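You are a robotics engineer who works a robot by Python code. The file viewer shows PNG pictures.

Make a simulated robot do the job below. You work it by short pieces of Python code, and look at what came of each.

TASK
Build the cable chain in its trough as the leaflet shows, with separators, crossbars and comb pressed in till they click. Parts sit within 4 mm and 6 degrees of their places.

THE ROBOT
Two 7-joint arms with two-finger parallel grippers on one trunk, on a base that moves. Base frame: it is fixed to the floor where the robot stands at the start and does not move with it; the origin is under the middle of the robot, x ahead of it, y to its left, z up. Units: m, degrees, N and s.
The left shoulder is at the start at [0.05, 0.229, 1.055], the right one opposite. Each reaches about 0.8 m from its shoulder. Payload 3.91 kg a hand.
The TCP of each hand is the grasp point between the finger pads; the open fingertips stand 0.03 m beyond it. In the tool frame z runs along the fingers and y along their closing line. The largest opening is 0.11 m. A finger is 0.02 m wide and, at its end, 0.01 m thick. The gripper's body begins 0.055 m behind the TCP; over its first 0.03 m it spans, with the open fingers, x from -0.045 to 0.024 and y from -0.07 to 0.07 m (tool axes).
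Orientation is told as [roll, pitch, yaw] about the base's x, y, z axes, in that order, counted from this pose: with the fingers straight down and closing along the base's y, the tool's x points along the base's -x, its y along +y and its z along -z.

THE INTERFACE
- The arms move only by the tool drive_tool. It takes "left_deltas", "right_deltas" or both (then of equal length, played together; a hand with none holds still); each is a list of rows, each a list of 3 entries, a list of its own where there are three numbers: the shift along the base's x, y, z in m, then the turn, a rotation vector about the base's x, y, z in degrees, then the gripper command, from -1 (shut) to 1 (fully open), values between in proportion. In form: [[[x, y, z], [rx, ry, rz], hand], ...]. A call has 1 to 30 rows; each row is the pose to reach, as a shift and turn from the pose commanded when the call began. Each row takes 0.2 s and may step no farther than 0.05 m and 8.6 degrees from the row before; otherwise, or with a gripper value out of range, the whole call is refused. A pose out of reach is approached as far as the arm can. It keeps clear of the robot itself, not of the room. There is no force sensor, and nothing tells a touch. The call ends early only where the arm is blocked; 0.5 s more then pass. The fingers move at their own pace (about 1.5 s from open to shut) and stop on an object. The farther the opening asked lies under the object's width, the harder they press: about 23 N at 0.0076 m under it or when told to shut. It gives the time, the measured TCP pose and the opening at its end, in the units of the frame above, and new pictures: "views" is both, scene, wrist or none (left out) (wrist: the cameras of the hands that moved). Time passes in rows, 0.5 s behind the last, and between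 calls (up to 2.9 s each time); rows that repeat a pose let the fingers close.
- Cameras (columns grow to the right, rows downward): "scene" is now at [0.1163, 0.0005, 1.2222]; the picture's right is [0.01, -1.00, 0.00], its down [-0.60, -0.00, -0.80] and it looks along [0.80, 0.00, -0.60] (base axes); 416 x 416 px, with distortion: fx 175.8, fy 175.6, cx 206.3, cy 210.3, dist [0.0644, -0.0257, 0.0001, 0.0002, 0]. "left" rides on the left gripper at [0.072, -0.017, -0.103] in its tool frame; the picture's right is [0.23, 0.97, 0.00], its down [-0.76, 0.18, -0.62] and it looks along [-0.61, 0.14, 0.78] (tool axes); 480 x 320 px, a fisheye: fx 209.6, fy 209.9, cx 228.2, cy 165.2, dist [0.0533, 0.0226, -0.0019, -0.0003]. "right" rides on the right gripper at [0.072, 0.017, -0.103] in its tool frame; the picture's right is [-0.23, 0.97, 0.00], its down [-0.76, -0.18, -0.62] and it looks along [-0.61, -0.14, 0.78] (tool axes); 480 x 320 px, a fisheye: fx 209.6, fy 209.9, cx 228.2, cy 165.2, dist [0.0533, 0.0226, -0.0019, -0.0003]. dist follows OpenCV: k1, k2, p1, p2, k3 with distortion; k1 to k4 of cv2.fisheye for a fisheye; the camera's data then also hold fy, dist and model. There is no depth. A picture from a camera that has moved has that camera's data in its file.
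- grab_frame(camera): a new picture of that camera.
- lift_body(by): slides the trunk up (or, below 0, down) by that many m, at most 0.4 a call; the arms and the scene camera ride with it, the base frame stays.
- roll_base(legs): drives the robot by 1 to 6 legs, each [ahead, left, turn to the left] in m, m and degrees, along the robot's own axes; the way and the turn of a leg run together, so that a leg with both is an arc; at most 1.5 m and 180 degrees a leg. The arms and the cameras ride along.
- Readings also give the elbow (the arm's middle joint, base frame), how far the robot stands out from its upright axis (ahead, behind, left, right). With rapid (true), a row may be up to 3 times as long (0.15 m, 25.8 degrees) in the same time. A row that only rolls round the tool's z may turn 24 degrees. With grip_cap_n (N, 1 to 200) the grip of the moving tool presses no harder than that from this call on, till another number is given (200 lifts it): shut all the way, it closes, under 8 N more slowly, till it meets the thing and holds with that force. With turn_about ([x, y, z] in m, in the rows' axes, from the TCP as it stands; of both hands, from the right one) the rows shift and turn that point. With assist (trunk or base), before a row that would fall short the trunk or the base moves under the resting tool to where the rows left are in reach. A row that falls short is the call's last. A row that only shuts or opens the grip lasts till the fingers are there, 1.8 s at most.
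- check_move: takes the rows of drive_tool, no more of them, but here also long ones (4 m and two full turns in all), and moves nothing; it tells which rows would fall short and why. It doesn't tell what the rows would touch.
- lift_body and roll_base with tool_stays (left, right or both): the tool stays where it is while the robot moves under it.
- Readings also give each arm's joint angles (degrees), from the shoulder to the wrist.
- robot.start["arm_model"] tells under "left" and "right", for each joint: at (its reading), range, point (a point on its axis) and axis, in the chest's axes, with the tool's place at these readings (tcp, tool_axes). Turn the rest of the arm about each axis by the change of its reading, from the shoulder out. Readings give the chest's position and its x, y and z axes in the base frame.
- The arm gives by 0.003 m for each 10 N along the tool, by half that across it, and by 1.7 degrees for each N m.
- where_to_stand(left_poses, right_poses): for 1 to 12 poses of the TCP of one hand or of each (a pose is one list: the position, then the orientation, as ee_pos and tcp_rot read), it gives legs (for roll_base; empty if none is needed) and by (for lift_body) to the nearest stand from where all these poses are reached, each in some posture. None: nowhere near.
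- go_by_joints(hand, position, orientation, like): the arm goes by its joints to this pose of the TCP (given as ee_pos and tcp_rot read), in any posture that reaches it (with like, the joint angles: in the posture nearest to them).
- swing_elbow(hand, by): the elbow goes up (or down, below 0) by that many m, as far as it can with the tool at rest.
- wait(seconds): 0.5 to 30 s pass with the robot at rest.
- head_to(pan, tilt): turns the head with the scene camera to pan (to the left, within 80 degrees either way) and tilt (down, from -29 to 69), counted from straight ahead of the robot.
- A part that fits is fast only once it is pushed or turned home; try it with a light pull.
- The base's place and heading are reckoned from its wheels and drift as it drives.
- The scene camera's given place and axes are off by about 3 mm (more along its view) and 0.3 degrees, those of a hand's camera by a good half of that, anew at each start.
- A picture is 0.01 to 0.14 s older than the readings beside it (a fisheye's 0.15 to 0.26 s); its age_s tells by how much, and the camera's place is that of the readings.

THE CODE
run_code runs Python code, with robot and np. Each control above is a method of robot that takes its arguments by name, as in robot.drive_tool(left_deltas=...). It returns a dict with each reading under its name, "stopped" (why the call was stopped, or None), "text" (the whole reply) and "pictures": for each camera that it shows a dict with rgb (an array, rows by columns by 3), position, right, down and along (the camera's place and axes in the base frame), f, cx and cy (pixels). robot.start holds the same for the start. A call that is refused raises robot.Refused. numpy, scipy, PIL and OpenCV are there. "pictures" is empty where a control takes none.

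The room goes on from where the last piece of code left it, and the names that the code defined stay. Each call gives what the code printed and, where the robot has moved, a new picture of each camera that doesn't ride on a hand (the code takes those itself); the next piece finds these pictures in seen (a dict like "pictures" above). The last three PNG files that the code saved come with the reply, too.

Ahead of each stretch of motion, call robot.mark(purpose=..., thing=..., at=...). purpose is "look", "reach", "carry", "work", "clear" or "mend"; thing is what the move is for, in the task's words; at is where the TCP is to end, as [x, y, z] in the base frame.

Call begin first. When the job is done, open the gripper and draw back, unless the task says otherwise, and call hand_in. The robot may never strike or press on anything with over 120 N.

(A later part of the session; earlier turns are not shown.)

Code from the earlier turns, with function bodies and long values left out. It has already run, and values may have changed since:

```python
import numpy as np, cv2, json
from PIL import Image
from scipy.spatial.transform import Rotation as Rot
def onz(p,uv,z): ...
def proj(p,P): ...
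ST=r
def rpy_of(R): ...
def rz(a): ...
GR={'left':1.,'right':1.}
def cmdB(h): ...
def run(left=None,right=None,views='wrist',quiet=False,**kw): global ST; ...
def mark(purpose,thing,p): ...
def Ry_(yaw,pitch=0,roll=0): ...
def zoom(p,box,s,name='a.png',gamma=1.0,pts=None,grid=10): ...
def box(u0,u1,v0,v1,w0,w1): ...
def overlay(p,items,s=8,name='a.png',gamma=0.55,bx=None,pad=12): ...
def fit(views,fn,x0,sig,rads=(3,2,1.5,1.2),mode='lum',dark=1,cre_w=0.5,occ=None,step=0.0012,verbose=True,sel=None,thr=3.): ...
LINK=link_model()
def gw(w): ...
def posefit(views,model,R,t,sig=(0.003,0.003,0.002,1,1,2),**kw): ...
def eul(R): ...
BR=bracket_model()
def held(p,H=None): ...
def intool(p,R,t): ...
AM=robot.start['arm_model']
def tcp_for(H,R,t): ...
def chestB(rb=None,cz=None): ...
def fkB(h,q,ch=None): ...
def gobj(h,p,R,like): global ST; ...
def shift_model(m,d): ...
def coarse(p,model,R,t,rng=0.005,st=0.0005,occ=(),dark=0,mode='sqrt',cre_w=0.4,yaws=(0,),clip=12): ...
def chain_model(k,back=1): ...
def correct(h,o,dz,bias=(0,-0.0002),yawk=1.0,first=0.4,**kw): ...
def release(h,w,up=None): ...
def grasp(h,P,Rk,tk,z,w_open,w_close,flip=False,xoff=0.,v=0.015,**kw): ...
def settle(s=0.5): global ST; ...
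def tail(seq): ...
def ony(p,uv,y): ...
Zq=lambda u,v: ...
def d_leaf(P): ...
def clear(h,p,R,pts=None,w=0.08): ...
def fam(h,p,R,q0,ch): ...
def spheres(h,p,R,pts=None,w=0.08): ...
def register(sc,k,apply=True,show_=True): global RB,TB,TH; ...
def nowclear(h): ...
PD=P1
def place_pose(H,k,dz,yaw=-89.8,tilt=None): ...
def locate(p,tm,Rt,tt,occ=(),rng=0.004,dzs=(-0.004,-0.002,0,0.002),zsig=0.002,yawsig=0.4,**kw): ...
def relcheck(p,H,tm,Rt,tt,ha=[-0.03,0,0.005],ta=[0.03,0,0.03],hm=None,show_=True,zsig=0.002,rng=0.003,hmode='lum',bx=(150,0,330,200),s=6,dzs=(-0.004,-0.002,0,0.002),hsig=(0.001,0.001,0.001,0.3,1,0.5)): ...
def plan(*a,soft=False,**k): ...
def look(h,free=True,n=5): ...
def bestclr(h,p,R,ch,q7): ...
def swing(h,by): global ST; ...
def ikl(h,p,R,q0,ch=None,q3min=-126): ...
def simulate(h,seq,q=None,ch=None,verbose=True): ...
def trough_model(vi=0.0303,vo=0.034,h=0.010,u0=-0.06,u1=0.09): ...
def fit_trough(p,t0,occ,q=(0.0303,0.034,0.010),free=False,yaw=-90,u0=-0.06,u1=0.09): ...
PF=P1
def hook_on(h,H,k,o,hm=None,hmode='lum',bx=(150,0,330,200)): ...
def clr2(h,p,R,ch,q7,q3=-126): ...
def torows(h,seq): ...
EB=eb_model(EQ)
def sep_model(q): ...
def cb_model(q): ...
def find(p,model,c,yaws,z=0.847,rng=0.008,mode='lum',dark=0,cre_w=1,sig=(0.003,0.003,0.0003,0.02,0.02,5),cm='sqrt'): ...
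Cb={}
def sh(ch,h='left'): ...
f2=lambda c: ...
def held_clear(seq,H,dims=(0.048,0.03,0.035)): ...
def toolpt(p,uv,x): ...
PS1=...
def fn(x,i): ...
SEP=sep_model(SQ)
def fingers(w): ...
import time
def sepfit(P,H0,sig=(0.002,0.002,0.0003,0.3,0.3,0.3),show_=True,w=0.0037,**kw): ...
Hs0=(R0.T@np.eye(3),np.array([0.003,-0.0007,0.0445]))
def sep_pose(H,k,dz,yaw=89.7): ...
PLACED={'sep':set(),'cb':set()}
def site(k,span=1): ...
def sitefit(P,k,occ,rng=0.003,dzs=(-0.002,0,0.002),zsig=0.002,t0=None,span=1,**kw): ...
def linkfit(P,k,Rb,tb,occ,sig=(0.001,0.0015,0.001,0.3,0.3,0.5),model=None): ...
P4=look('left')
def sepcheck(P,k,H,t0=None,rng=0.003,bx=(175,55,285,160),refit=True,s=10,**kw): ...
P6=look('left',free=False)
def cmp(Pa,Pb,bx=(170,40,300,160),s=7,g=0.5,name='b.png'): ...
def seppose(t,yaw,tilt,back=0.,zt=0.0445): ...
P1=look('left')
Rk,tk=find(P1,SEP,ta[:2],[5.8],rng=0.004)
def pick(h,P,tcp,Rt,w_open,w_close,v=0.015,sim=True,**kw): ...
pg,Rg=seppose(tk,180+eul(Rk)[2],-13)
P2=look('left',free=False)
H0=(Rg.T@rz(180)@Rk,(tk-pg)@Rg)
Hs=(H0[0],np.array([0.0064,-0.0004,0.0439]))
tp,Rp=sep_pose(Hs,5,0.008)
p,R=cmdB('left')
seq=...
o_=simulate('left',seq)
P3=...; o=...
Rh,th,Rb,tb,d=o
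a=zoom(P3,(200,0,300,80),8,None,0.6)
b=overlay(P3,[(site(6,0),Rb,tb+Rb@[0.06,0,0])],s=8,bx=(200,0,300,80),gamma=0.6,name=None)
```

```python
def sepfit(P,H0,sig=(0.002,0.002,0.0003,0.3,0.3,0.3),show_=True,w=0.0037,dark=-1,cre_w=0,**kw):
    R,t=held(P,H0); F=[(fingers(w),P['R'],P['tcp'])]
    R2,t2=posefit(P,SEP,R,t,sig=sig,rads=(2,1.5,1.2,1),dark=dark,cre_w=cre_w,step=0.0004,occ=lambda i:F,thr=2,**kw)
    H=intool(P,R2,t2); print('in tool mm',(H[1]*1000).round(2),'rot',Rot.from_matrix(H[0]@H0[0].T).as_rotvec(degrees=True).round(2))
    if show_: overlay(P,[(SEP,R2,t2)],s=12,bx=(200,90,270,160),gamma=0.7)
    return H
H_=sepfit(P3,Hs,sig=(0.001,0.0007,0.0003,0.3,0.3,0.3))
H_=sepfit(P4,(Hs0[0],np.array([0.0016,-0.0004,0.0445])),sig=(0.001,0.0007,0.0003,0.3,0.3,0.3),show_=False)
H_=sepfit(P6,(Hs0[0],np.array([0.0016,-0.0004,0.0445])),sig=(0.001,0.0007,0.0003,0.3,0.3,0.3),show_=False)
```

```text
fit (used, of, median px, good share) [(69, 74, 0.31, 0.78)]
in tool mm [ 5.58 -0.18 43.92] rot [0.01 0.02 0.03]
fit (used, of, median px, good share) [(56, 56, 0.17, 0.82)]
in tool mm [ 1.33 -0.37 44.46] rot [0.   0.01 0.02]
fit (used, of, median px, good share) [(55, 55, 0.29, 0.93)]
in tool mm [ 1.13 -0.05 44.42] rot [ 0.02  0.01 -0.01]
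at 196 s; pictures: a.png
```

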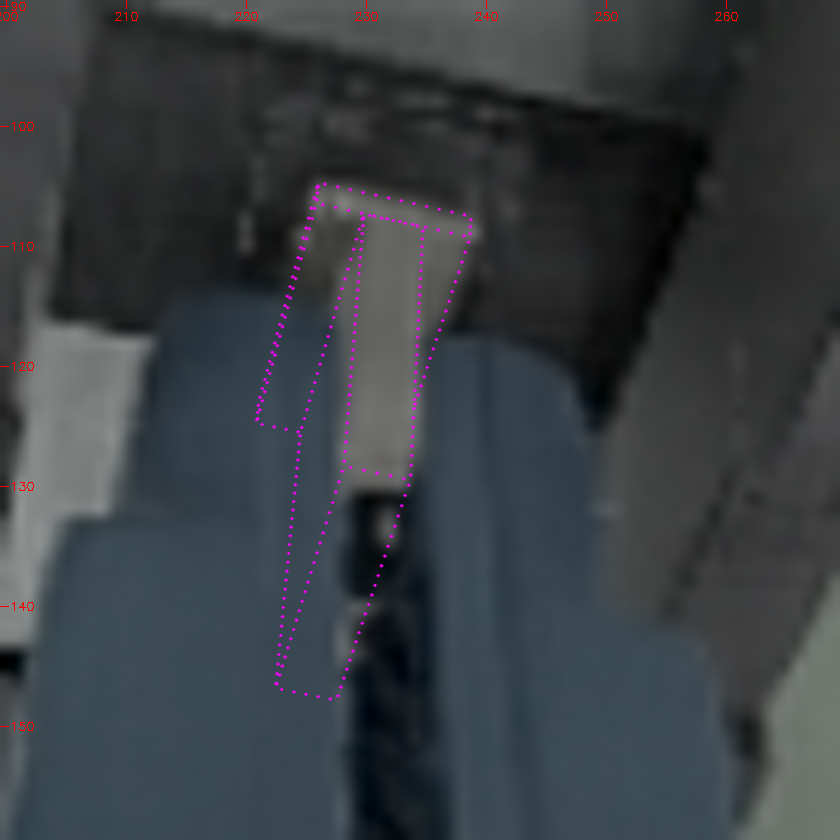

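```python
def seat(h,o,over=0.0065,bias=(0,0),yawk=1,thing='separator',zoff=0.001):
    Rh,th,Rb,tb,d=o; p,R=cmdB(h); dy=yawk*((eul(Rb)[2]-eul(Rh)[2]+90)%180-90); R=rz(dy)@R
    dd=np.array([-d[0]+bias[0],-d[1]+bias[1],0]); gap=d[2]-zoff
    mark('work',thing,p+dd-[0,0,gap])
    zs=[min(0.002,max(0,gap-0.0045)),max(gap-0.0035,0),gap-0.001,gap+0.0015,gap+over*0.65,gap+over]
    run(**{h:[(p+dd-[0,0,a],R,GR[h]) for a in zs]},views='none')
    return look(h,free=False)
def pull(h,P,up=0.0022):
    p,R=cmdB(h); z=P['tcp'][2]
    run(**{h:[(np.r_[p[:2],zz],R,GR[h]) for zz in((p[2]+z)/2,z+up*0.5,z+up)]},views='none')
    return look(h,free=False)
Hs=(Hs[0],np.array([0.0056,-0.0002,0.0439]))
Rh,th=held(P3,Hs); d=th-tb-Rb@[0,0,0.0027]; print(d*1000)
P5=seat('left',(Rh,th,Rb,tb,d))
o5=sepcheck(P5,5,Hs,t0=tb,rng=0.0015)
```

```text
[ 0.1352 -0.5532  8.7367]
left t 197.4 pos [ 0.696  -0.9682  0.8979] rpy [ -0.1 -13.2  89.5] err mm [ 0.2 -0.4  5.9] rot err [ 0.2 -0.1 -0. ] w 0.0029 q [92.3, 17.2, -121.0, 101.3, -85.0, 70.4, 36.6] elb [ 0.85  -0.805  1.235]
in tool mm [ 4.99 -0.03 43.9 ] rot [0.01 0.02 0.03]
[(69, 71, 0.31, 0.83)]
site [ 0.6966 -0.9643  0.8505] [  0.02  -0.   -90.01] [(1384, 1741, 0.33, 0.64)]
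fit (used, of, median px, good share) [(1053, 1190, 0.28, 0.74)]
link [ 0.6968 -0.9642  0.8504] [  0.51  -0.05 -90.25] 
sep [ 0.6964 -0.9633  0.8547] [-0.2 -0.2 89.4] tcp [ 0.6962 -0.9685  0.8986] sep-pocket mm [-0.32  0.9   1.56]
at 198 s; pictures: scene, a.png
```

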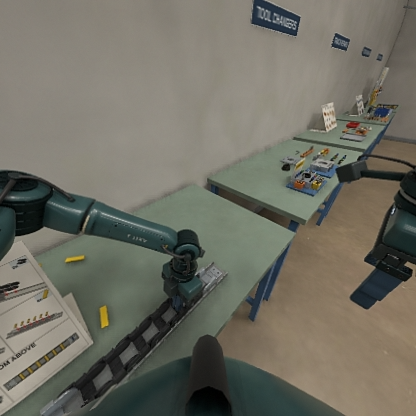

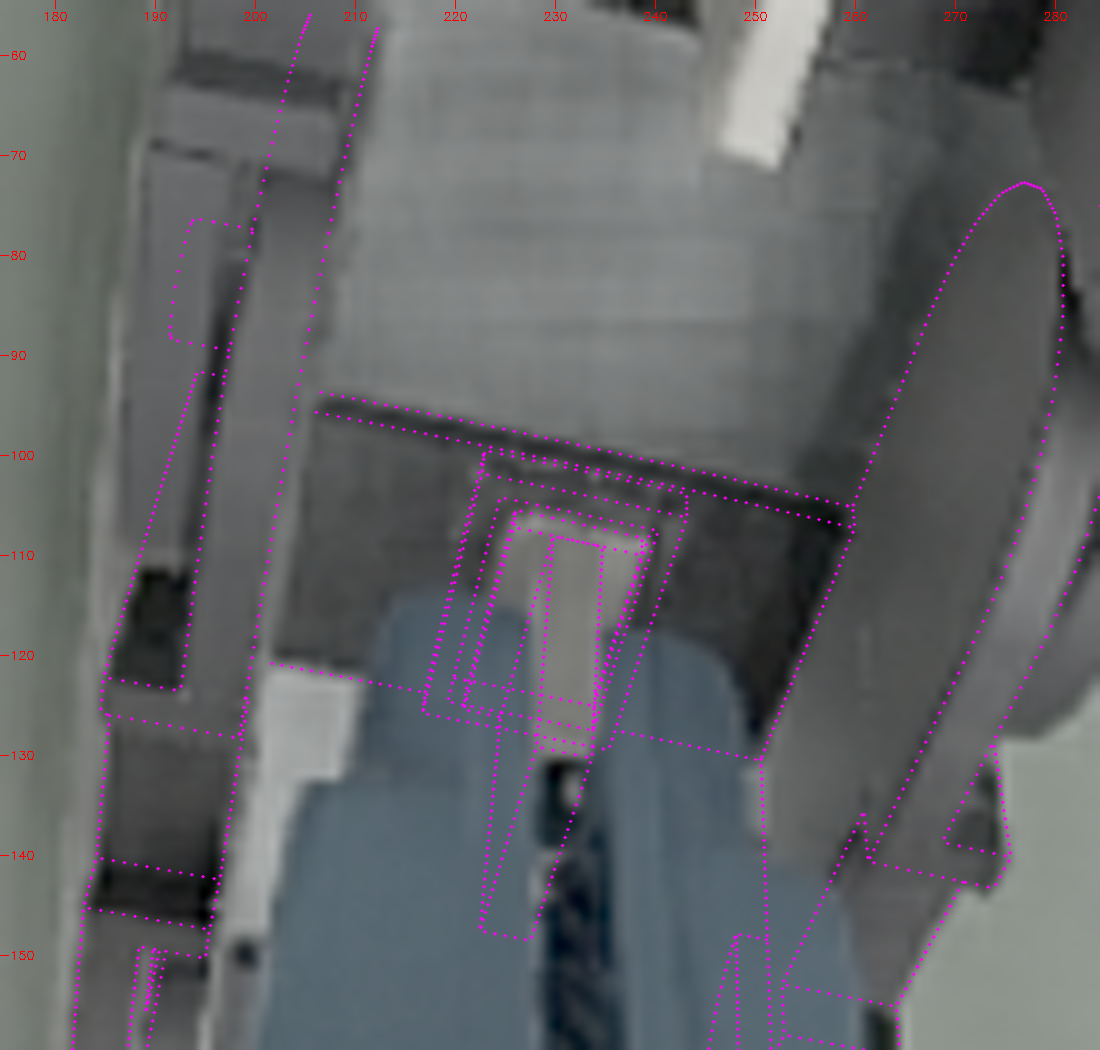

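```python
def relz(Pa,Pb,k,Rb,tb,occf):
    """how the link and its neighbours moved against the tool between two pictures"""
    out=[]
    for j in(k,k-1,k+1):
        if not 0<=j<=7: continue
        m=BR if j==0 else(EB if j==7 else LINK); z=[]
        Hl=intool(Pa,Rb,tb+Rb@[(j-k)*0.06,0,0])
        for P in(Pa,Pb):
            R,t=held(P,Hl); oth=[(BR if i==0 else(EB if i==7 else LINK),R,t+R@[(i-j)*0.06,0,0]) for i in(j-1,j+1) if 0<=i<=7]
            R,t=posefit(P,m,R,t,sig=(0.0007,0.0007,0.002,0.05,0.05,0.1) if P is Pb else (0.001,0.001,0.001,0.1,0.1,0.3),rads=(2,1.5,1),dark=0,cre_w=1,step=0.001,occ=lambda i:occf(P)+oth,thr=1.5,verbose=False)
            Hl=intool(P,R,t); z.append(Hl[1])
        out.append((j,(Pa['R']@(z[1]-z[0])*1000).round(1)))
    print('tool rose',round((Pb['tcp'][2]-Pa['tcp'][2])*1000,1),'| moved against the tool (mm):',out)
occs=lambda P:[(fingers(0.0037),P['R'],P['tcp']),(SEP,*held(P,Hs))]
P7=pull('left',P5)
relz(P5,P7,5,o5[2],o5[3],occs); cmp(P5,P7,(165,40,295,185),s=6)
relz(P6,P7 if False else P6,6,*sitefit(P6,6,[],0.001),lambda P:[]) if False else None
```

```text
left t 198.9 pos [ 0.6949 -0.9666  0.901 ] rpy [  0.  -12.8  89.4] err mm [-0.9  1.2  0.2] rot err [-0.2  0.  -0.1] w 0.0029 q [92.6, 17.6, -120.9, 102.1, -85.3, 70.1, 37.1] elb [ 0.852 -0.801  1.239]
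tool rose 1.8 | moved against the tool (mm): [(5, array([-0.1,  0.1, -0.1])), (4, array([ 0.1, -0.9, -0.7])), (6, array([ 0.1, -0.4, -1.2]))]
at 199 s; pictures: scene, b.png
```

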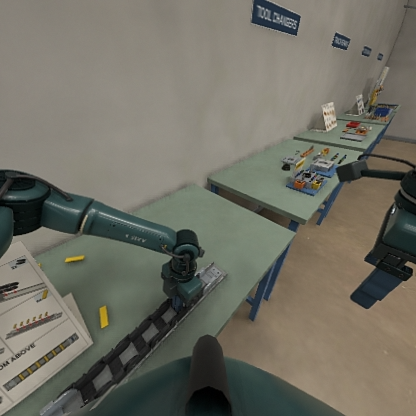

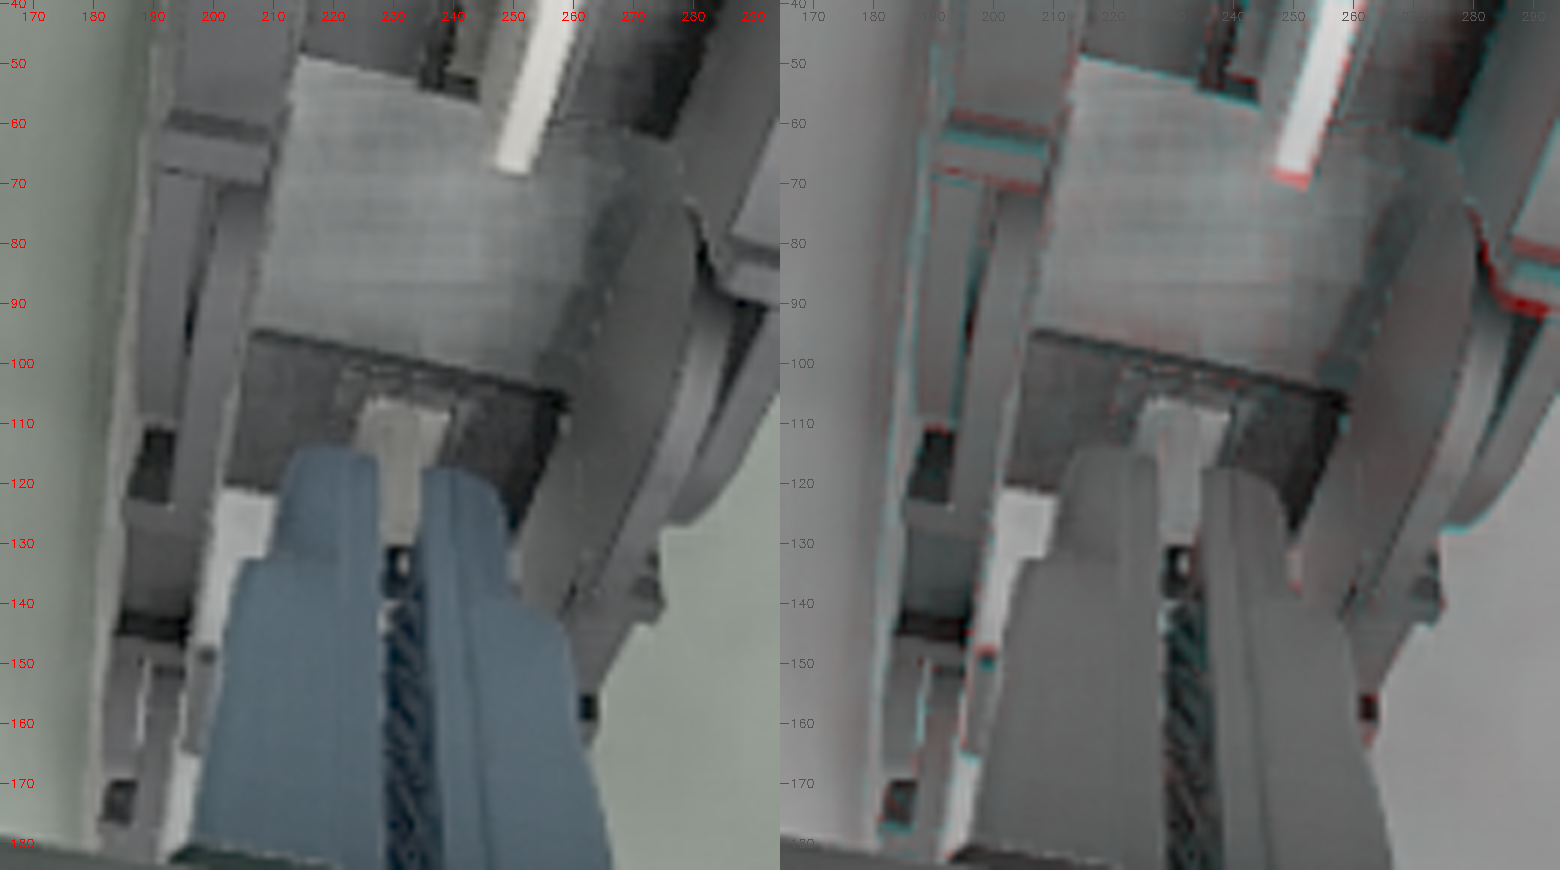

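```python
PLACED['sep'].add(5)
print(ST['text'][:1500])
print({k:(np.round(v[2],4),round(eul(v[1])[2],1)) for k,v in Cb.items()})
print(AM['left']['range'],AM['right']['range'])
a,Ra,pts,_=fkB('left',ST['left_joint angles']); print(pts.round(3),a)
```

```text
time: 199.4
left_ee_pos: [0.9123, -0.765, 0.9013]
left_tcp_rot: [0.0, -12.8, 103.7]
left_gripper_width: 0.0029
left_joint angles: [92.6, 17.6, -120.8, 102.1, -85.2, 70.2, 37.0]
left_elbow: [1.0234, -0.5657, 1.2387]
right_ee_pos: [0.6643, -0.9852, 1.1805]
right_tcp_rot: [0.0, -0.1, -167.2]
right_gripper_width: 0.08
right_joint angles: [144.5, 66.4, -114.5, 137.2, -57.2, 93.5, 22.1]
right_elbow: [0.4117, -1.1419, 1.3461]
trunk travel left (down, up): [-0.454, 0.049]
robot x, y, heading: [0.5638, -0.6355, -32.3]
stands out: [0.471, 0.295, 0.371, 0.569]
chest position: [0.5623, -0.6389, 1.2328]
chest axes: [[0.8467, -0.5321, -0.0001], [0.5321, 0.8467, 0.0], [0.0, -0.0001, 1.0]]
head pan, tilt: [0.3, 37.0]
{'a': (array([ 1.172 , -0.7016,  0.847 ]), np.float64(-12.4)), 'b': (array([ 1.114 , -0.8148,  0.847 ]), np.float64(-31.0)), 'c': (array([ 1.195 , -0.4851,  0.8469]), np.float64(2.9)), 'd': (array([ 0.9549, -0.282 ,  0.847 ]), np.float64(-82.4)), 'e': (array([ 0.8686, -0.2824,  0.847 ]), np.float64(-15.7)), 'f': (array([ 0.8331, -0.8092,  0.847 ]), np.float64(74.2))}
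[[-66.0, 170.0], [-23.0, 147.0], [-147.0, 147.0], [2.0, 144.0], [-164.0, 164.0], [-115.0, 115.0], [-172.0, 172.0]] [[-66.0, 170.0], [-23.0, 147.0], [-147.0, 147.0], [2.0, 144.0], [-164.0, 164.0], [-115.0, 115.0], [-172.0, 172.0]]
[[ 0.543 -0.678  1.233]
 [ 0.59  -0.634  1.233]
 [ 0.671 -0.679  1.237]
 [ 0.853 -0.799  1.236]
 [ 0.813 -0.874  1.187]
 [ 0.696 -1.007  1.086]
 [ 0.696 -0.995  1.032]] [ 0.6965 -0.9644  0.9004]
at 199 s; pictures: none, as the robot has not moved
```

```python
pics={n:globals()[n] for n in ['PD','PE','PF','PG','PC','PS1','V1','L3','L4','L5','L6','P1','P2','P3','P5']}
items={k:v[2]+[0,0,0.005] for k,v in Cb.items()}; items['comb']=np.array([1.185,-0.398,0.855])
cand=[]
for k,c in items.items():
    for nm,p in pics.items():
        uv=proj(p,[c])[0]; d=np.linalg.norm(c-p['position'])
        if 10<uv[0]<470 and 5<uv[1]<175 and d<0.33: cand.append((k,nm,uv,d))
print([(k,nm,uv.round(0).tolist(),round(float(d),2)) for k,nm,uv,d in cand])
ims=[]
for k,nm,uv,d in cand:
    p=pics[nm]; r=44; x0=int(np.clip(uv[0]-r,0,480-2*r)); y0=int(np.clip(uv[1]-r,0,320-2*r))
    im=zoom(p,(x0,y0,x0+2*r,y0+2*r),5,None,0.8); cv2.putText(im,k+' '+nm,(200,425),0,1,(255,0,0),2); ims.append(im)
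while len(ims)%4: ims.append(ims[0]*0)
Image.fromarray(np.vstack([np.hstack(ims[i:i+4]) for i in range(0,len(ims),4)])).save('a.png')
```

```text
[('a', 'PF', [119.0, 53.0], 0.21), ('b', 'PE', [94.0, 136.0], 0.25), ('b', 'P1', [328.0, 45.0], 0.18), ('b', 'P2', [346.0, 64.0], 0.15), ('c', 'PD', [65.0, 102.0], 0.27), ('c', 'PF', [299.0, 152.0], 0.26), ('f', 'PS1', [443.0, 100.0], 0.3), ('comb', 'PD', [132.0, 101.0], 0.22), ('comb', 'PF', [350.0, 172.0], 0.31)]
at 199 s; pictures: a.png
```

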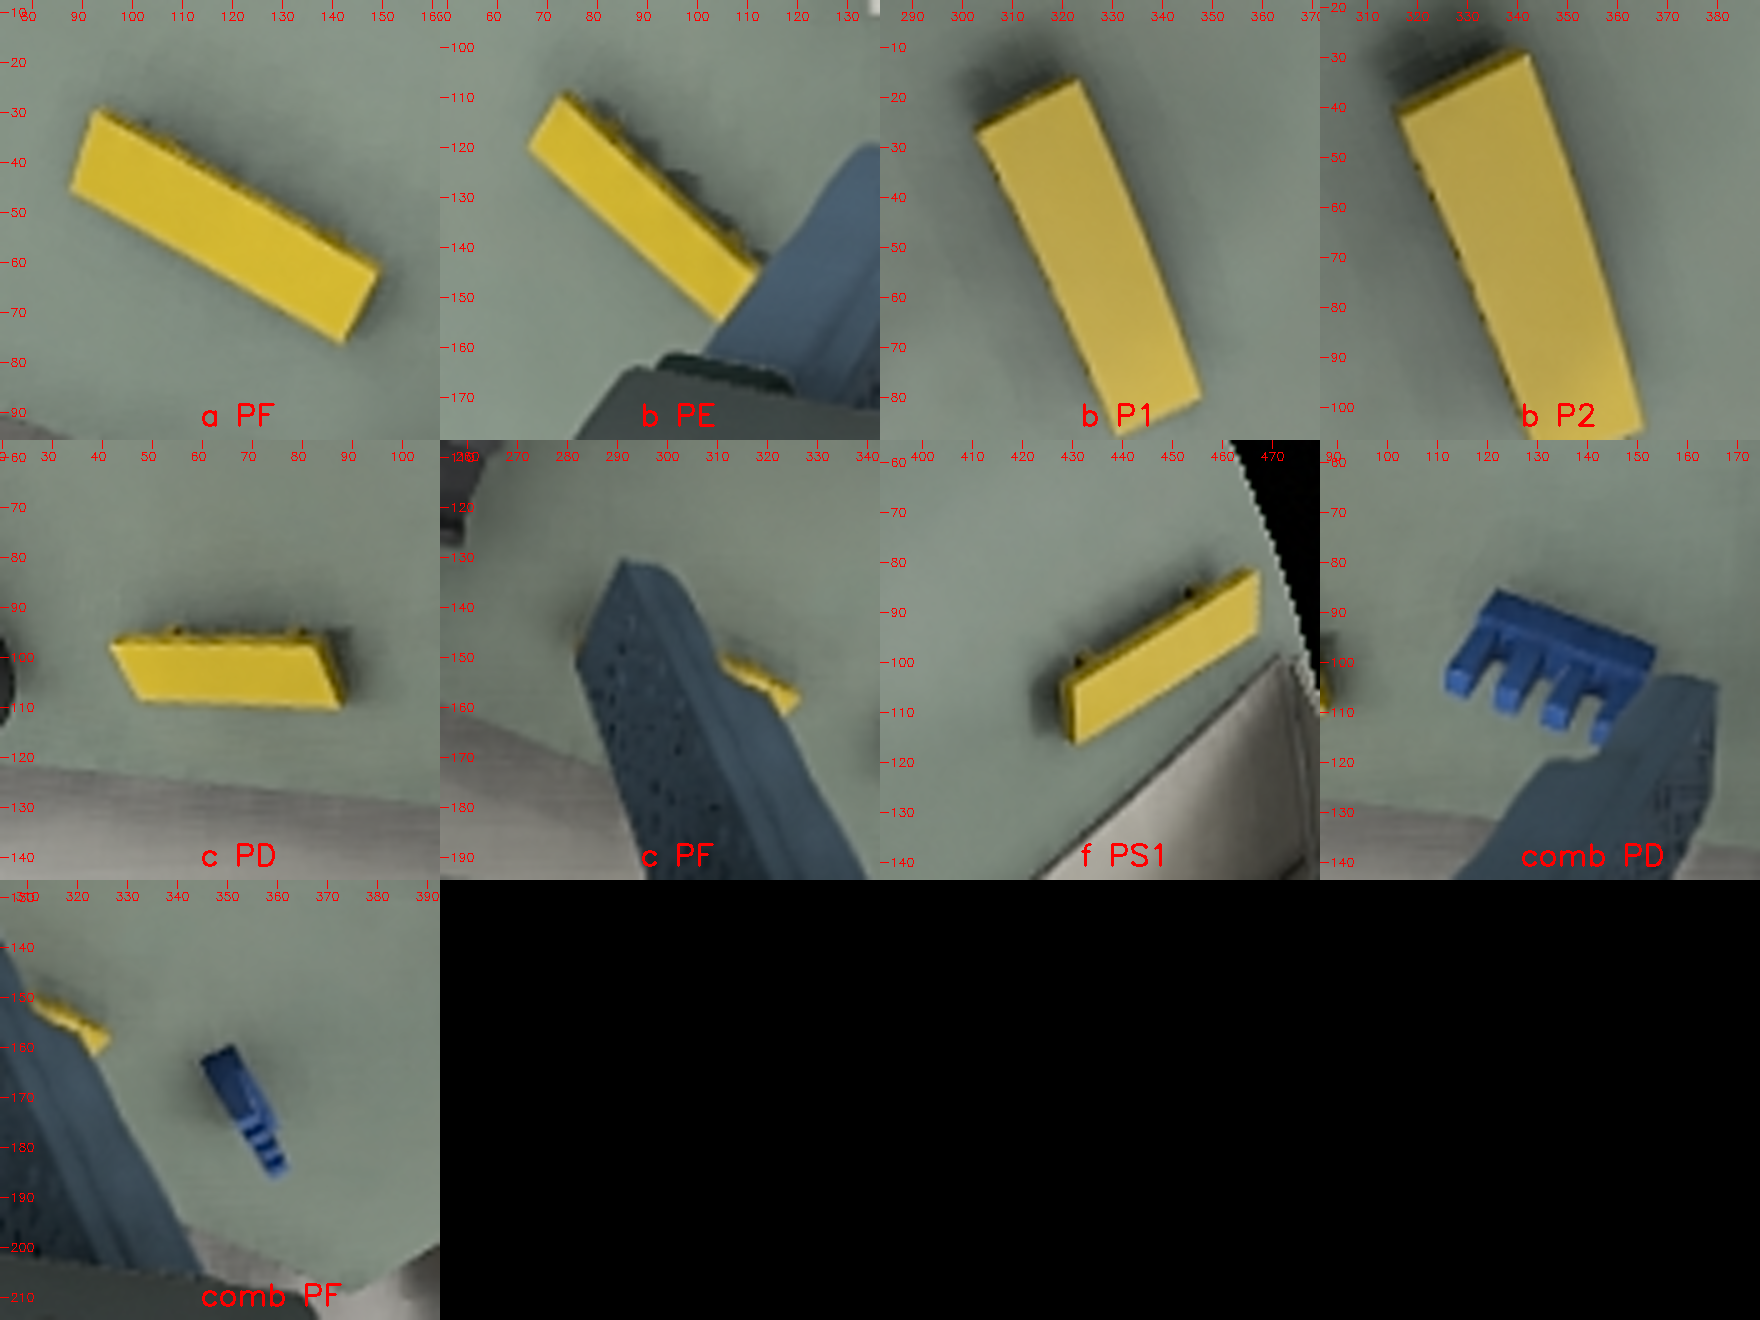

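```python
def cb_model(q):
    L,W,T,RH,RV,RT,RW=q
    return [box(-W/2,W/2,-L/2,L/2,RH,RH+T)]+[box(-RW/2,RW/2,s*RV,s*(RV+RT),0,RH) for s in(1,-1)]
CQ=[0.058,0.017,0.003,0.004,0.016,0.003,0.014]; CB=cb_model(CQ)
vs=[P1,P2,PS1,PD,PF]; ks=['b','b','f','c','a']; init=[]
for p,k in zip(vs,ks):
    R,t=find(p,CB,Cb[k][2][:2],[eul(Cb[k][1])[2]+a for a in(-3,0,3)],mode='yel',rng=0.008,cre_w=0); init.append([t[0],t[1],eul(R)[2]])
init=np.array(init)
def fn(x,i):
    j=[0,0,1,2,3][i]; u=x[7+3*j:10+3*j]; return cb_model(x[:7]),rz(u[2]),np.array([u[0],u[1],0.847])
x0=np.r_[CQ,init[[1,2,3,4]].ravel()]; sg=np.r_[[0.003,0.002,0.001,0.002,0.002,0.001,0.003],[0.003,0.003,2]*4]
FF=lambda i:[(fingers(vs[i]['w']),vs[i]['R'],vs[i]['tcp'])]
x=fit(vs,fn,x0,sg,rads=(2,1.5,1.2,1),mode='yel',dark=0,cre_w=0.3,step=0.0007,occ=FF); print((x[:7]*1000).round(2),(fit.sd[:7]*1000).round(2),x[7:].round(4))
ims=[]
for i,p in enumerate(vs):
    m,R,t=fn(x,i); uv=proj(p,[t+[0,0,0.005]])[0]; r=48; x0_=int(np.clip(uv[0]-r,0,480-2*r)); y0=int(np.clip(uv[1]-r,0,320-2*r))
    ims.append(overlay(p,[(m,R,t)],s=6,bx=(x0_,y0,x0_+2*r,y0+2*r),gamma=0.8,name=None))
ims.append(ims[0]*0)
Image.fromarray(np.vstack([np.hstack(ims[i:i+3]) for i in(0,3)])).save('a.png')
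```

```text
found [ 1.1074 -0.8183  0.8467] -34.4 [(174, 194, 0.27, 0.89)]
found [ 1.1071 -0.8187  0.8466] -34.5 [(174, 194, 0.28, 0.89)]
found [ 0.8244 -0.8042  0.847 ] 74.0 [(180, 202, 0.11, 0.84)]
found [ 1.1958 -0.4873  0.8468] 1.7 [(177, 197, 0.17, 0.84)]
found [ 1.1723 -0.7018  0.8469] -10.8 [(173, 201, 0.27, 0.75)]
fit (used, of, median px, good share) [(312, 336, 0.11, 0.93), (312, 336, 0.1, 0.88), (253, 370, 0.13, 0.63), (243, 364, 0.15, 0.61), (261, 352, 0.1, 0.7)]
[58.67 16.46  2.6   5.48 16.33  3.55 11.66] [0.21 0.08 0.17 0.39 0.39 0.56 0.69] [  1.1073  -0.8181 -34.5414   0.8255  -0.8059  74.0837   1.1946  -0.4855   1.4125   1.1716  -0.7018 -10.6357]
at 199 s; pictures: a.png
```

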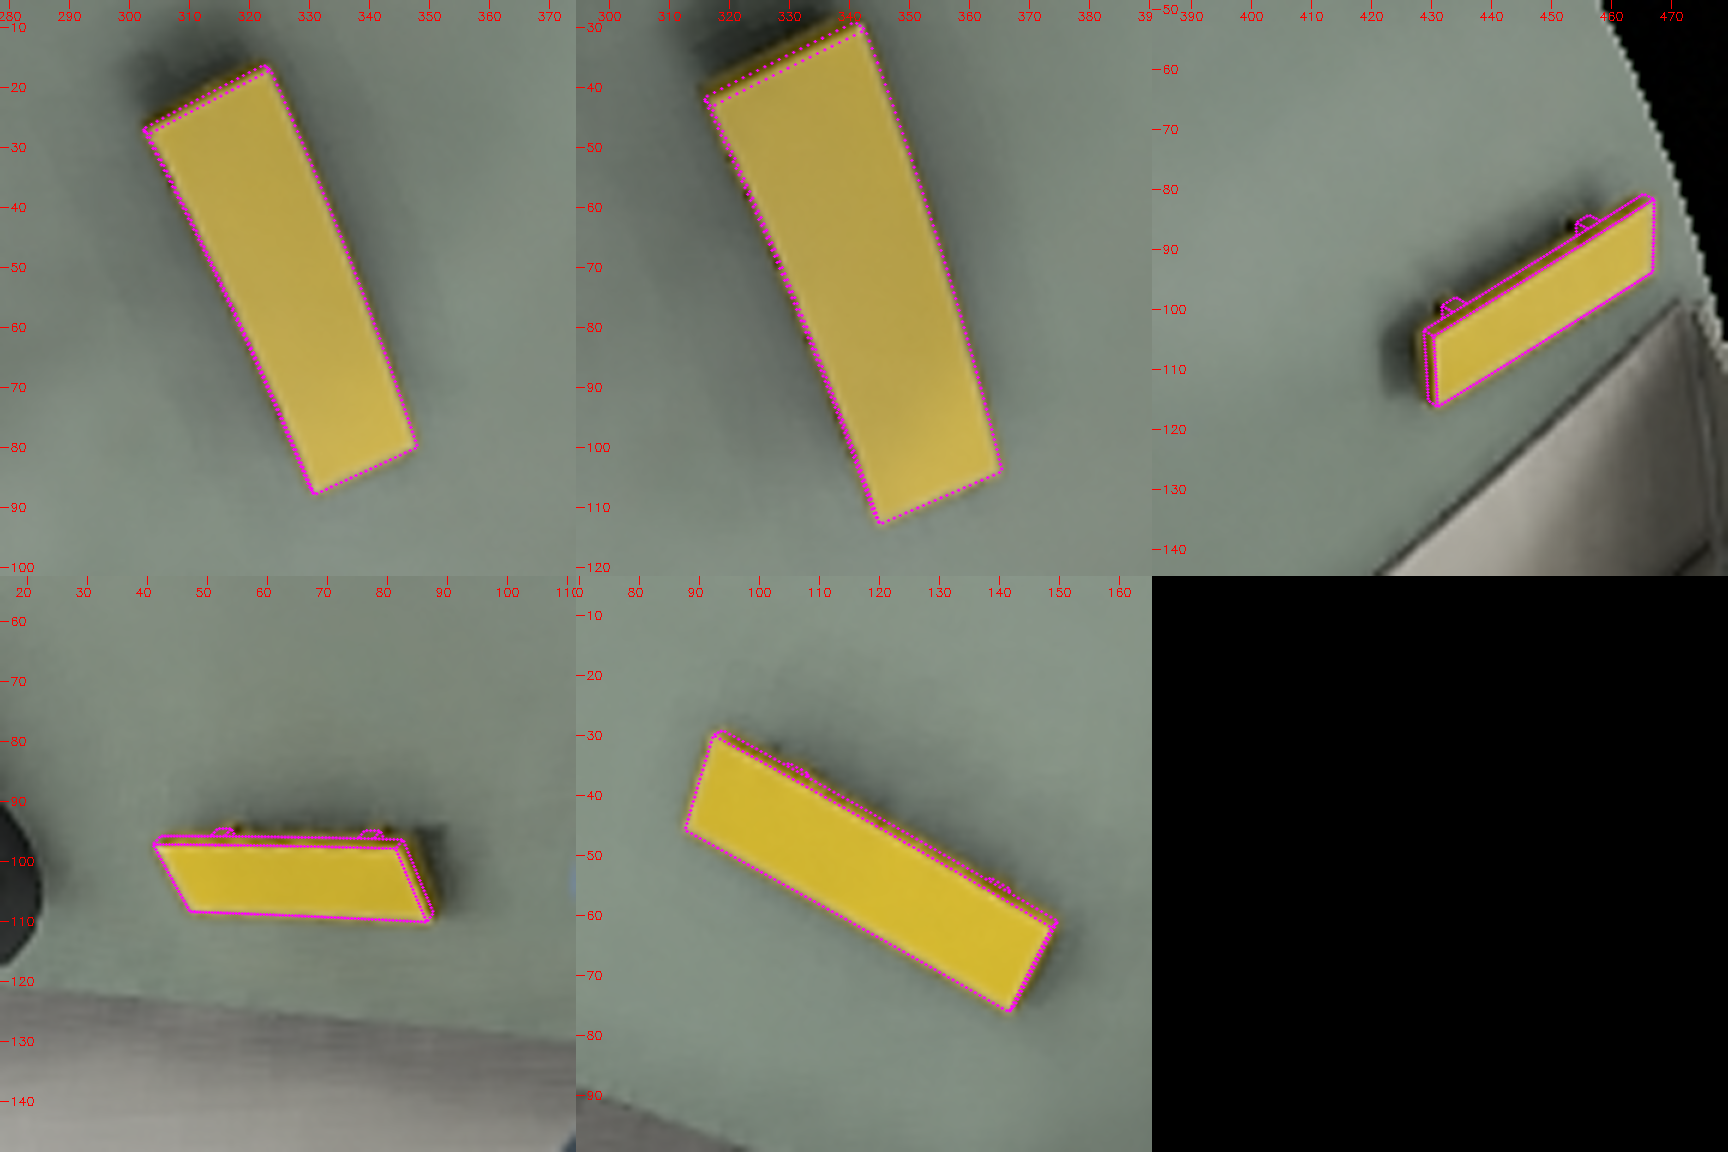

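```python
CQ=[0.0586,0.0165,0.004,0.004,0.0165,0.0034,0.012]; CB=cb_model(CQ); CBZ=0.035-0.0048-0.004
CBP={'b':(1.1073,-0.8181,-34.5),'f':(0.828,-0.808,74.),'c':(1.1946,-0.4855,1.4),'a':(1.1716,-0.7018,-10.6),'d':(0.9549,-0.282,-82.4),'e':(0.8686,-0.2824,-15.7)}
def comb_model(q):
    L,W,H,TH_,TW,TL,TP=q   # u across (along the chain), v along the comb
    return [box(-W/2,W/2,-L/2,L/2,0,H)]+[box(-TW/2,TW/2,(i-1.5)*TP-TL/2,(i-1.5)*TP+TL/2,H,TH_) for i in range(4)]
KQ=[0.035,0.009,0.008,0.022,0.004,0.004,0.009]
a=zoom(PD,(105,75,165,125),14,None,0.6); b=zoom(PF,(325,150,385,200),14,None,0.6)
Image.fromarray(np.hstack([a,b])).save('a.png')
for uv in([[121.8,85.8],[153.5,97.5]],): print(onz(PD,np.array(uv),0.847))
print(onz(PF,np.array([[344.6,162.5],[351,159.5]]),0.847))
for nm in['PG','V1','PE']:
    print(nm,proj(globals()[nm],[[1.185,-0.398,0.855]]))
```

```text
[[ 1.1738 -0.4098  0.847 ]
 [ 1.1848 -0.3781  0.847 ]]
[[ 1.1811 -0.4111  0.847 ]
 [ 1.1722 -0.4075  0.847 ]]
PG [[101.0501  -1.8235]]
V1 [[197.4775 116.0093]]
PE [[367.4301 235.9334]]
at 199 s; pictures: a.png
```

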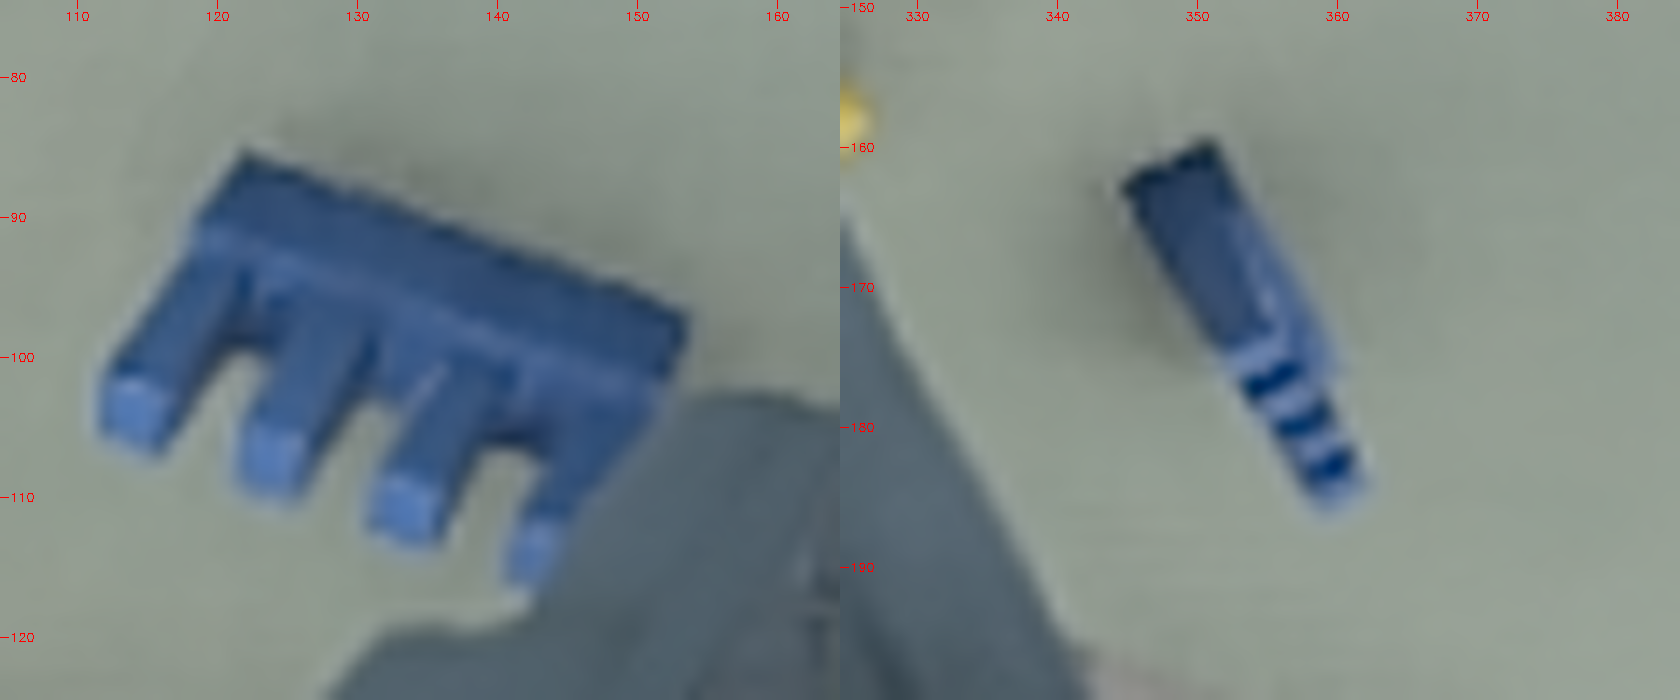

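```python
vs=[PD,PF]
def fn(x,i): return comb_model(x[:7]),rz(x[7]),np.array([x[8+2*i],x[9+2*i],0.847])
x0=np.r_[[0.034,0.0095,0.009,0.026,0.0055,0.0045,0.0098],-19,1.1838,-0.3955,1.1822,-0.3935]; sg=np.r_[[0.002,0.001,0.003,0.004,0.001,0.001,0.001],3,[0.002]*4]
FF=lambda i:[(fingers(vs[i]['w']+0.001),vs[i]['R'],vs[i]['tcp'])]
x=fit(vs,fn,x0,sg,rads=(3,2,1.5,1.2,1),mode='lum',dark=0,cre_w=0.7,step=0.0006,occ=FF,thr=2); print((x[:7]*1000).round(2),(fit.sd[:7]*1000).round(2),x[7:].round(4))
a=overlay(PD,[fn(x,0)],s=14,bx=(105,75,165,125),name=None,gamma=0.6); b=overlay(PF,[fn(x,1)],s=14,bx=(325,150,385,200),name=None,gamma=0.6)
Image.fromarray(np.hstack([a,b])).save('a.png')
```

```text
fit (used, of, median px, good share) [(617, 635, 0.15, 0.91), (639, 657, 0.21, 0.89)]
[33.97 10.08  8.62 22.79  5.73  4.79  9.67] [0.28 0.18 0.23 0.2  0.17 0.12 0.06] [-18.4156   1.1832  -0.3949   1.1819  -0.3932]
at 199 s; pictures: a.png
```

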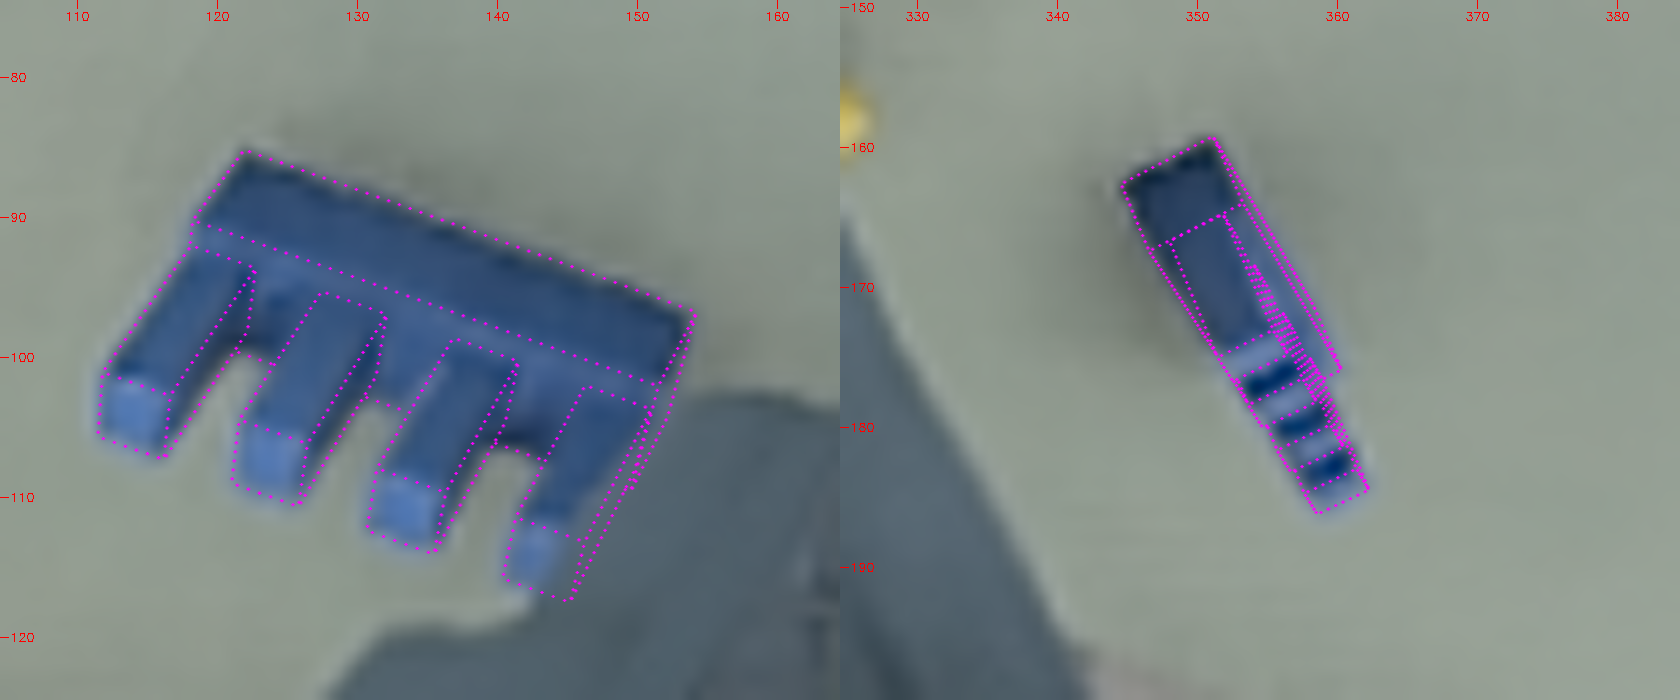

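```python
KQ=list(x[:7]); COMB=comb_model(KQ); COMBP=(1.1828,-0.394,-18.4)
def ev(h,p,R,ch,q3=-126):
    best=None
    hd=np.degrees(np.arctan2(ch[0][1,0],ch[0][0,0]))
    for q7 in(-90,90):
        q0=np.array([100,50,q3,65,-60,55,q7],float)
        q,e=ikl(h,np.array(p,float),R,q0,ch,q3min=q3)
        if e>0.5: continue
        q,e=ikl(h,np.array(p,float),R,np.r_[q[:2],q3,q[3:]],ch,q3min=q3)
        a,Ra,pts,_=fkB(h,q,ch);c=clear(h,a,Ra,pts,0.04)
        return round(float(c[0]),3),c[1],[int(v) for v in q],round(float(c[2]),3)
def gpose(c,yaw,tilt=0,roll=0,zc=0.006,zt=0.0275):
    R=Ry_(yaw,tilt,roll); return np.array([c[0],c[1],0.847+zc])-R@[0,0,zt],R
t_=time.time()
for rb in[(0.40,-0.535,-35),(0.39,-0.56,-40),(0.39,-0.45,-45),(0.39,-0.35,-55),(0.39,-0.28,-60),(0.39,-0.42,-70),(0.39,-0.6,-70)]:
    ch=chestB(rb,1.236); print('---',rb,(ch[0]@[0.05,0.229,0]+ch[1]).round(3))
    for tl,ro in((-15,0),(-18,8),(-18,-8)):
        print(' c width',tl,ro,ev('left',*gpose(CBP['c'],271.4,tl,ro),ch))
    for tl in(-15,-25): print(' c ends',tl,ev('left',*gpose(CBP['c'],1.4,tl),ch))
    for tl in(-15,-25): print(' comb ends',tl,ev('left',*gpose(COMBP,-18.4,tl,zc=0.015,zt=0.022),ch))
print(time.time()-t_)
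```

```text
--- (0.4, -0.535, -35) [ 0.572 -0.376  1.236]
 c width -15 0 None
 c width -18 8 None
 c width -18 -8 None
 c ends -15 (-0.012, 'fore', [80, 34, -125, 27, -63, 51, -151], 0.027)
 c ends -25 (-0.008, 'fore', [84, 42, -125, 48, -87, 40, -128], 0.042)
 comb ends -15 None
 comb ends -25 (0.002, 'fore', [85, 58, -125, 56, -74, 32, -166], 0.043)
--- (0.39, -0.56, -40) [ 0.576 -0.417  1.236]
 c width -15 0 None
 c width -18 8 None
 c width -18 -8 None
 c ends -15 (-0.002, 'fore', [81, 46, -125, 35, -65, 48, -151], 0.027)
 c ends -25 (-0.005, 'fore', [84, 53, -125, 53, -88, 38, -129], 0.042)
 comb ends -15 None
 comb ends -25 (-0.008, 'fore', [79, 69, -115, 56, -76, 33, -171], 0.043)
--- (0.39, -0.45, -45) [ 0.587 -0.323  1.236]
 c width -15 0 None
 c width -18 8 (-0.024, 'fore', [73, 40, -119, 14, -35, 56, 100], 0.005)
 c width -18 -8 None
 c ends -15 (-0.004, 'fore', [80, 39, -125, 29, -64, 51, -144], 0.027)
 c ends -25 (-0.0, 'fore', [84, 46, -125, 48, -89, 41, -120], 0.042)
 comb ends -15 (0.021, 'fore', [85, 58, -125, 48, -67, 44, -167], 0.027)
 comb ends -25 (0.022, 'fore', [87, 65, -125, 61, -84, 32, -151], 0.043)
--- (0.39, -0.35, -55) [ 0.606 -0.26   1.236]
 c width -15 0 None
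 c width -18 8 (-0.007, 'fore', [75, 46, -121, 22, -37, 51, 110], 0.005)
 c width -18 -8 None
 c ends -15 (-0.006, 'fore', [79, 40, -125, 25, -63, 53, -139], 0.027)
 c ends -25 (0.003, 'fore', [83, 47, -125, 45, -88, 44, -115], 0.042)
 comb ends -15 (0.044, 'fore', [86, 63, -125, 53, -72, 44, -155], 0.027)
 comb ends -25 (0.043, 'fore', [87, 69, -125, 65, -92, 34, -137], 0.043)
--- (0.39, -0.28, -60) [ 0.613 -0.209  1.236]
 c width -15 0 None
 c width -18 8 None
 c width -18 -8 None
 c ends -15 None
 c ends -25 (-0.007, 'fore', [80, 43, -125, 35, -82, 46, -117], 0.042)
 comb ends -15 (0.052, 'fore', [85, 61, -125, 50, -71, 45, -151], 0.027)
 comb ends -25 (0.051, 'fore', [87, 67, -125, 63, -93, 36, -132], 0.043)
--- (0.39, -0.42, -70) [ 0.622 -0.389  1.236]
 c width -15 0 (0.008, 'elbow', [71, 74, -124, 31, -26, 57, 98], -0.01)
 c width -18 8 (0.03, 'elbow', [80, 84, -125, 49, -38, 41, 106], 0.005)
 c width -18 -8 None
 c ends -15 (0.033, 'fore', [86, 81, -125, 57, -80, 46, -130], 0.027)
 c ends -25 (0.022, 'fore', [87, 86, -125, 69, -103, 40, -110], 0.042)
 comb ends -15 (0.034, 'fore', [89, 97, -125, 64, -77, 42, -163], 0.027)
 comb ends -25 (0.027, 'fore', [87, 103, -125, 74, -92, 31, -149], 0.043)
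--- (0.39, -0.6, -70) [ 0.622 -0.569  1.236]
 c width -15 0 None
 c width -18 8 (0.033, 'fore', [-56, 92, -26, 39, -163, -50, -115], 0.005)
 c width -18 -8 None
 c ends -15 (0.026, 'fore', [81, 100, -125, 59, -70, 40, -154], 0.027)
 c ends -25 (0.01, 'fore', [81, 105, -125, 70, -92, 30, -134], 0.042)
 comb ends -15 (0.036, 'fore', [53, 100, -125, 50, -11, 36, 142], 0.027)
 comb ends -25 (0.025, 'fore', [50, 104, -125, 60, 8, 22, 123], 0.043)
27.365990161895752
at 199 s; pictures: none, as the robot has not moved
```

```python
def ikf(h,p,R,q0,ch,q3=None,it=40):
    lo,hi=np.array(AM[h]['range']).T; q=np.array(q0,float)
    if q3 is not None: q[2]=q3
    idx=[0,1,3,4,5,6] if q3 is not None else list(range(7))
    for _ in range(it):
        a,Ra,pts,axs=fkB(h,q,ch); e=np.r_[p-a,0.2*Rot.from_matrix(R@Ra.T).as_rotvec()]
        if np.linalg.norm(e)<2e-5: return q,True
        J=np.vstack([np.cross(axs,a-pts).T,0.2*axs.T])[:,idx]
        d=np.degrees(J.T@np.linalg.solve(J@J.T+1e-5*np.eye(6),e)); d*=min(1,25/np.abs(d).max()); q[idx]+=d
        q[6]=(q[6]+180)%360-180; q[:6]=np.clip(q[:6],lo[:6],hi[:6])
    return q,False
def ev(h,p,R,ch,q3=-126,w=0.04):
    for q0 in([95,55,q3,65,-65,55,0],[110,80,q3,110,-60,65,0]):
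        a,Ra,_,axs=fkB(h,q0,ch); v=Rot.from_matrix(R@Ra.T).as_rotvec(degrees=True); q0[6]=float(v@axs[6])
        q,ok=ikf(h,np.array(p,float),R,q0,ch,q3)
        if ok and q[5]>0:
            a,Ra,pts,_=fkB(h,q,ch);c=clear(h,a,Ra,pts,w); return round(float(c[0]),3),c[1],[int(v) for v in q],round(float(c[2]),3)
t_=time.time()
def best(opts,ch,h='left'):
    rs=[(ev(h,p,R,ch),tag) for (p,R),tag in opts]; rs=[(r,t) for r,t in rs if r and abs(r[2][6])<165 and r[2][3]>15]
    if not rs: return '      -      '
    r,t=max(rs,key=lambda a:min(a[0][0],0.04)); return '%3d q2=%3d %-8s'%(r[0]*1000,r[2][1],t)
def endopts(c,zc=0.006,zt=0.0275): return [(gpose(c,c[2],tl,0,zc,zt),'e%d'%tl) for tl in(-15,-20,-25)]
def wopts(c): return [(gpose(c,c[2]+y,tl),'w%d,%d'%(y,tl)) for y in(90,270) for tl in(0,-12,12)]
T={'c':endopts(CBP['c']),'a':endopts(CBP['a']),'b':wopts(CBP['b']),'comb':endopts(COMBP,0.015,0.022)+[(gpose(COMBP,161.6,20,0,0.015,0.022),'E20')]}
for hd in(-45,-55,-62,-70):
    for l in(-0.38,-0.44,-0.50,-0.56,-0.62):
        ch=chestB((0.392,l,hd),1.236); print(hd,l,' | '.join(k+' '+best(v,ch) for k,v in T.items()))
print(time.time()-t_)
```

```text
-45 -0.38 c -14 q2= 33 e-25     | a       -       | b       -       | comb  34 q2= 55 e-25    
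-45 -0.44 c   0 q2= 42 e-20     | a       -       | b       -       | comb  26 q2= 61 e-20    
-45 -0.5 c   7 q2= 48 e-15     | a       -       | b       -       | comb  16 q2= 68 E20     
-45 -0.56 c  10 q2= 56 e-15     | a -13 q2= 30 e-20     | b       -       | comb   5 q2= 73 E20     
-45 -0.62 c  10 q2= 63 e-15     | a   2 q2= 42 e-20     | b       -       | comb   0 q2= 77 E20     
-55 -0.38 c  13 q2= 51 e-20     | a       -       | b       -       | comb  43 q2= 68 e-15    
-55 -0.44 c  21 q2= 58 e-15     | a -38 q2= 25 e-25     | b       -       | comb  33 q2= 75 e-15    
-55 -0.5 c  23 q2= 67 e-15     | a  -3 q2= 42 e-25     | b       -       | comb  19 q2= 85 E20     
-55 -0.56 c  21 q2= 74 e-15     | a  12 q2= 48 e-15     | b       -       | comb   8 q2= 90 E20     
-55 -0.62 c  18 q2= 80 e-15     | a  21 q2= 58 e-15     | b  -4 q2= 36 w90,0    | comb  12 q2= 89 e-15    
-62 -0.38 c  24 q2= 64 e-20     | a       -       | b       -       | comb  46 q2= 80 e-15    
-62 -0.44 c  29 q2= 71 e-15     | a  -7 q2= 43 e-25     | b       -       | comb  34 q2= 87 e-15    
-62 -0.5 c  28 q2= 79 e-15     | a  13 q2= 53 e-20     | b       -       | comb  17 q2= 96 E20     
-62 -0.56 c  24 q2= 86 e-15     | a  24 q2= 61 e-15     | b -18 q2= 34 w90,0    | comb  10 q2=100 E20     
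-62 -0.62 c  21 q2= 91 e-15     | a  27 q2= 71 e-15     | b  17 q2= 51 w90,0    | comb  19 q2= 97 e-15    
-70 -0.38 c  30 q2= 76 e-15     | a -15 q2= 45 e-25     | b       -       | comb  44 q2= 93 e-15    
-70 -0.44 c  33 q2= 85 e-15     | a  11 q2= 56 e-20     | b       -       | comb  26 q2=103 e-20    
-70 -0.5 c  29 q2= 92 e-15     | a  25 q2= 65 e-15     | b       -       | comb  15 q2=108 E20     
-70 -0.56 c  26 q2= 98 e-15     | a  31 q2= 76 e-15     | b  14 q2= 54 w90,0    | comb -42 q2=123 E20     
-70 -0.62 c  26 q2=101 e-15     | a  30 q2= 85 e-15     | b  29 q2= 66 w90,0    | comb -32 q2=120 e-15    
8.887395143508911
at 199 s; pictures: none, as the robot has not moved
```

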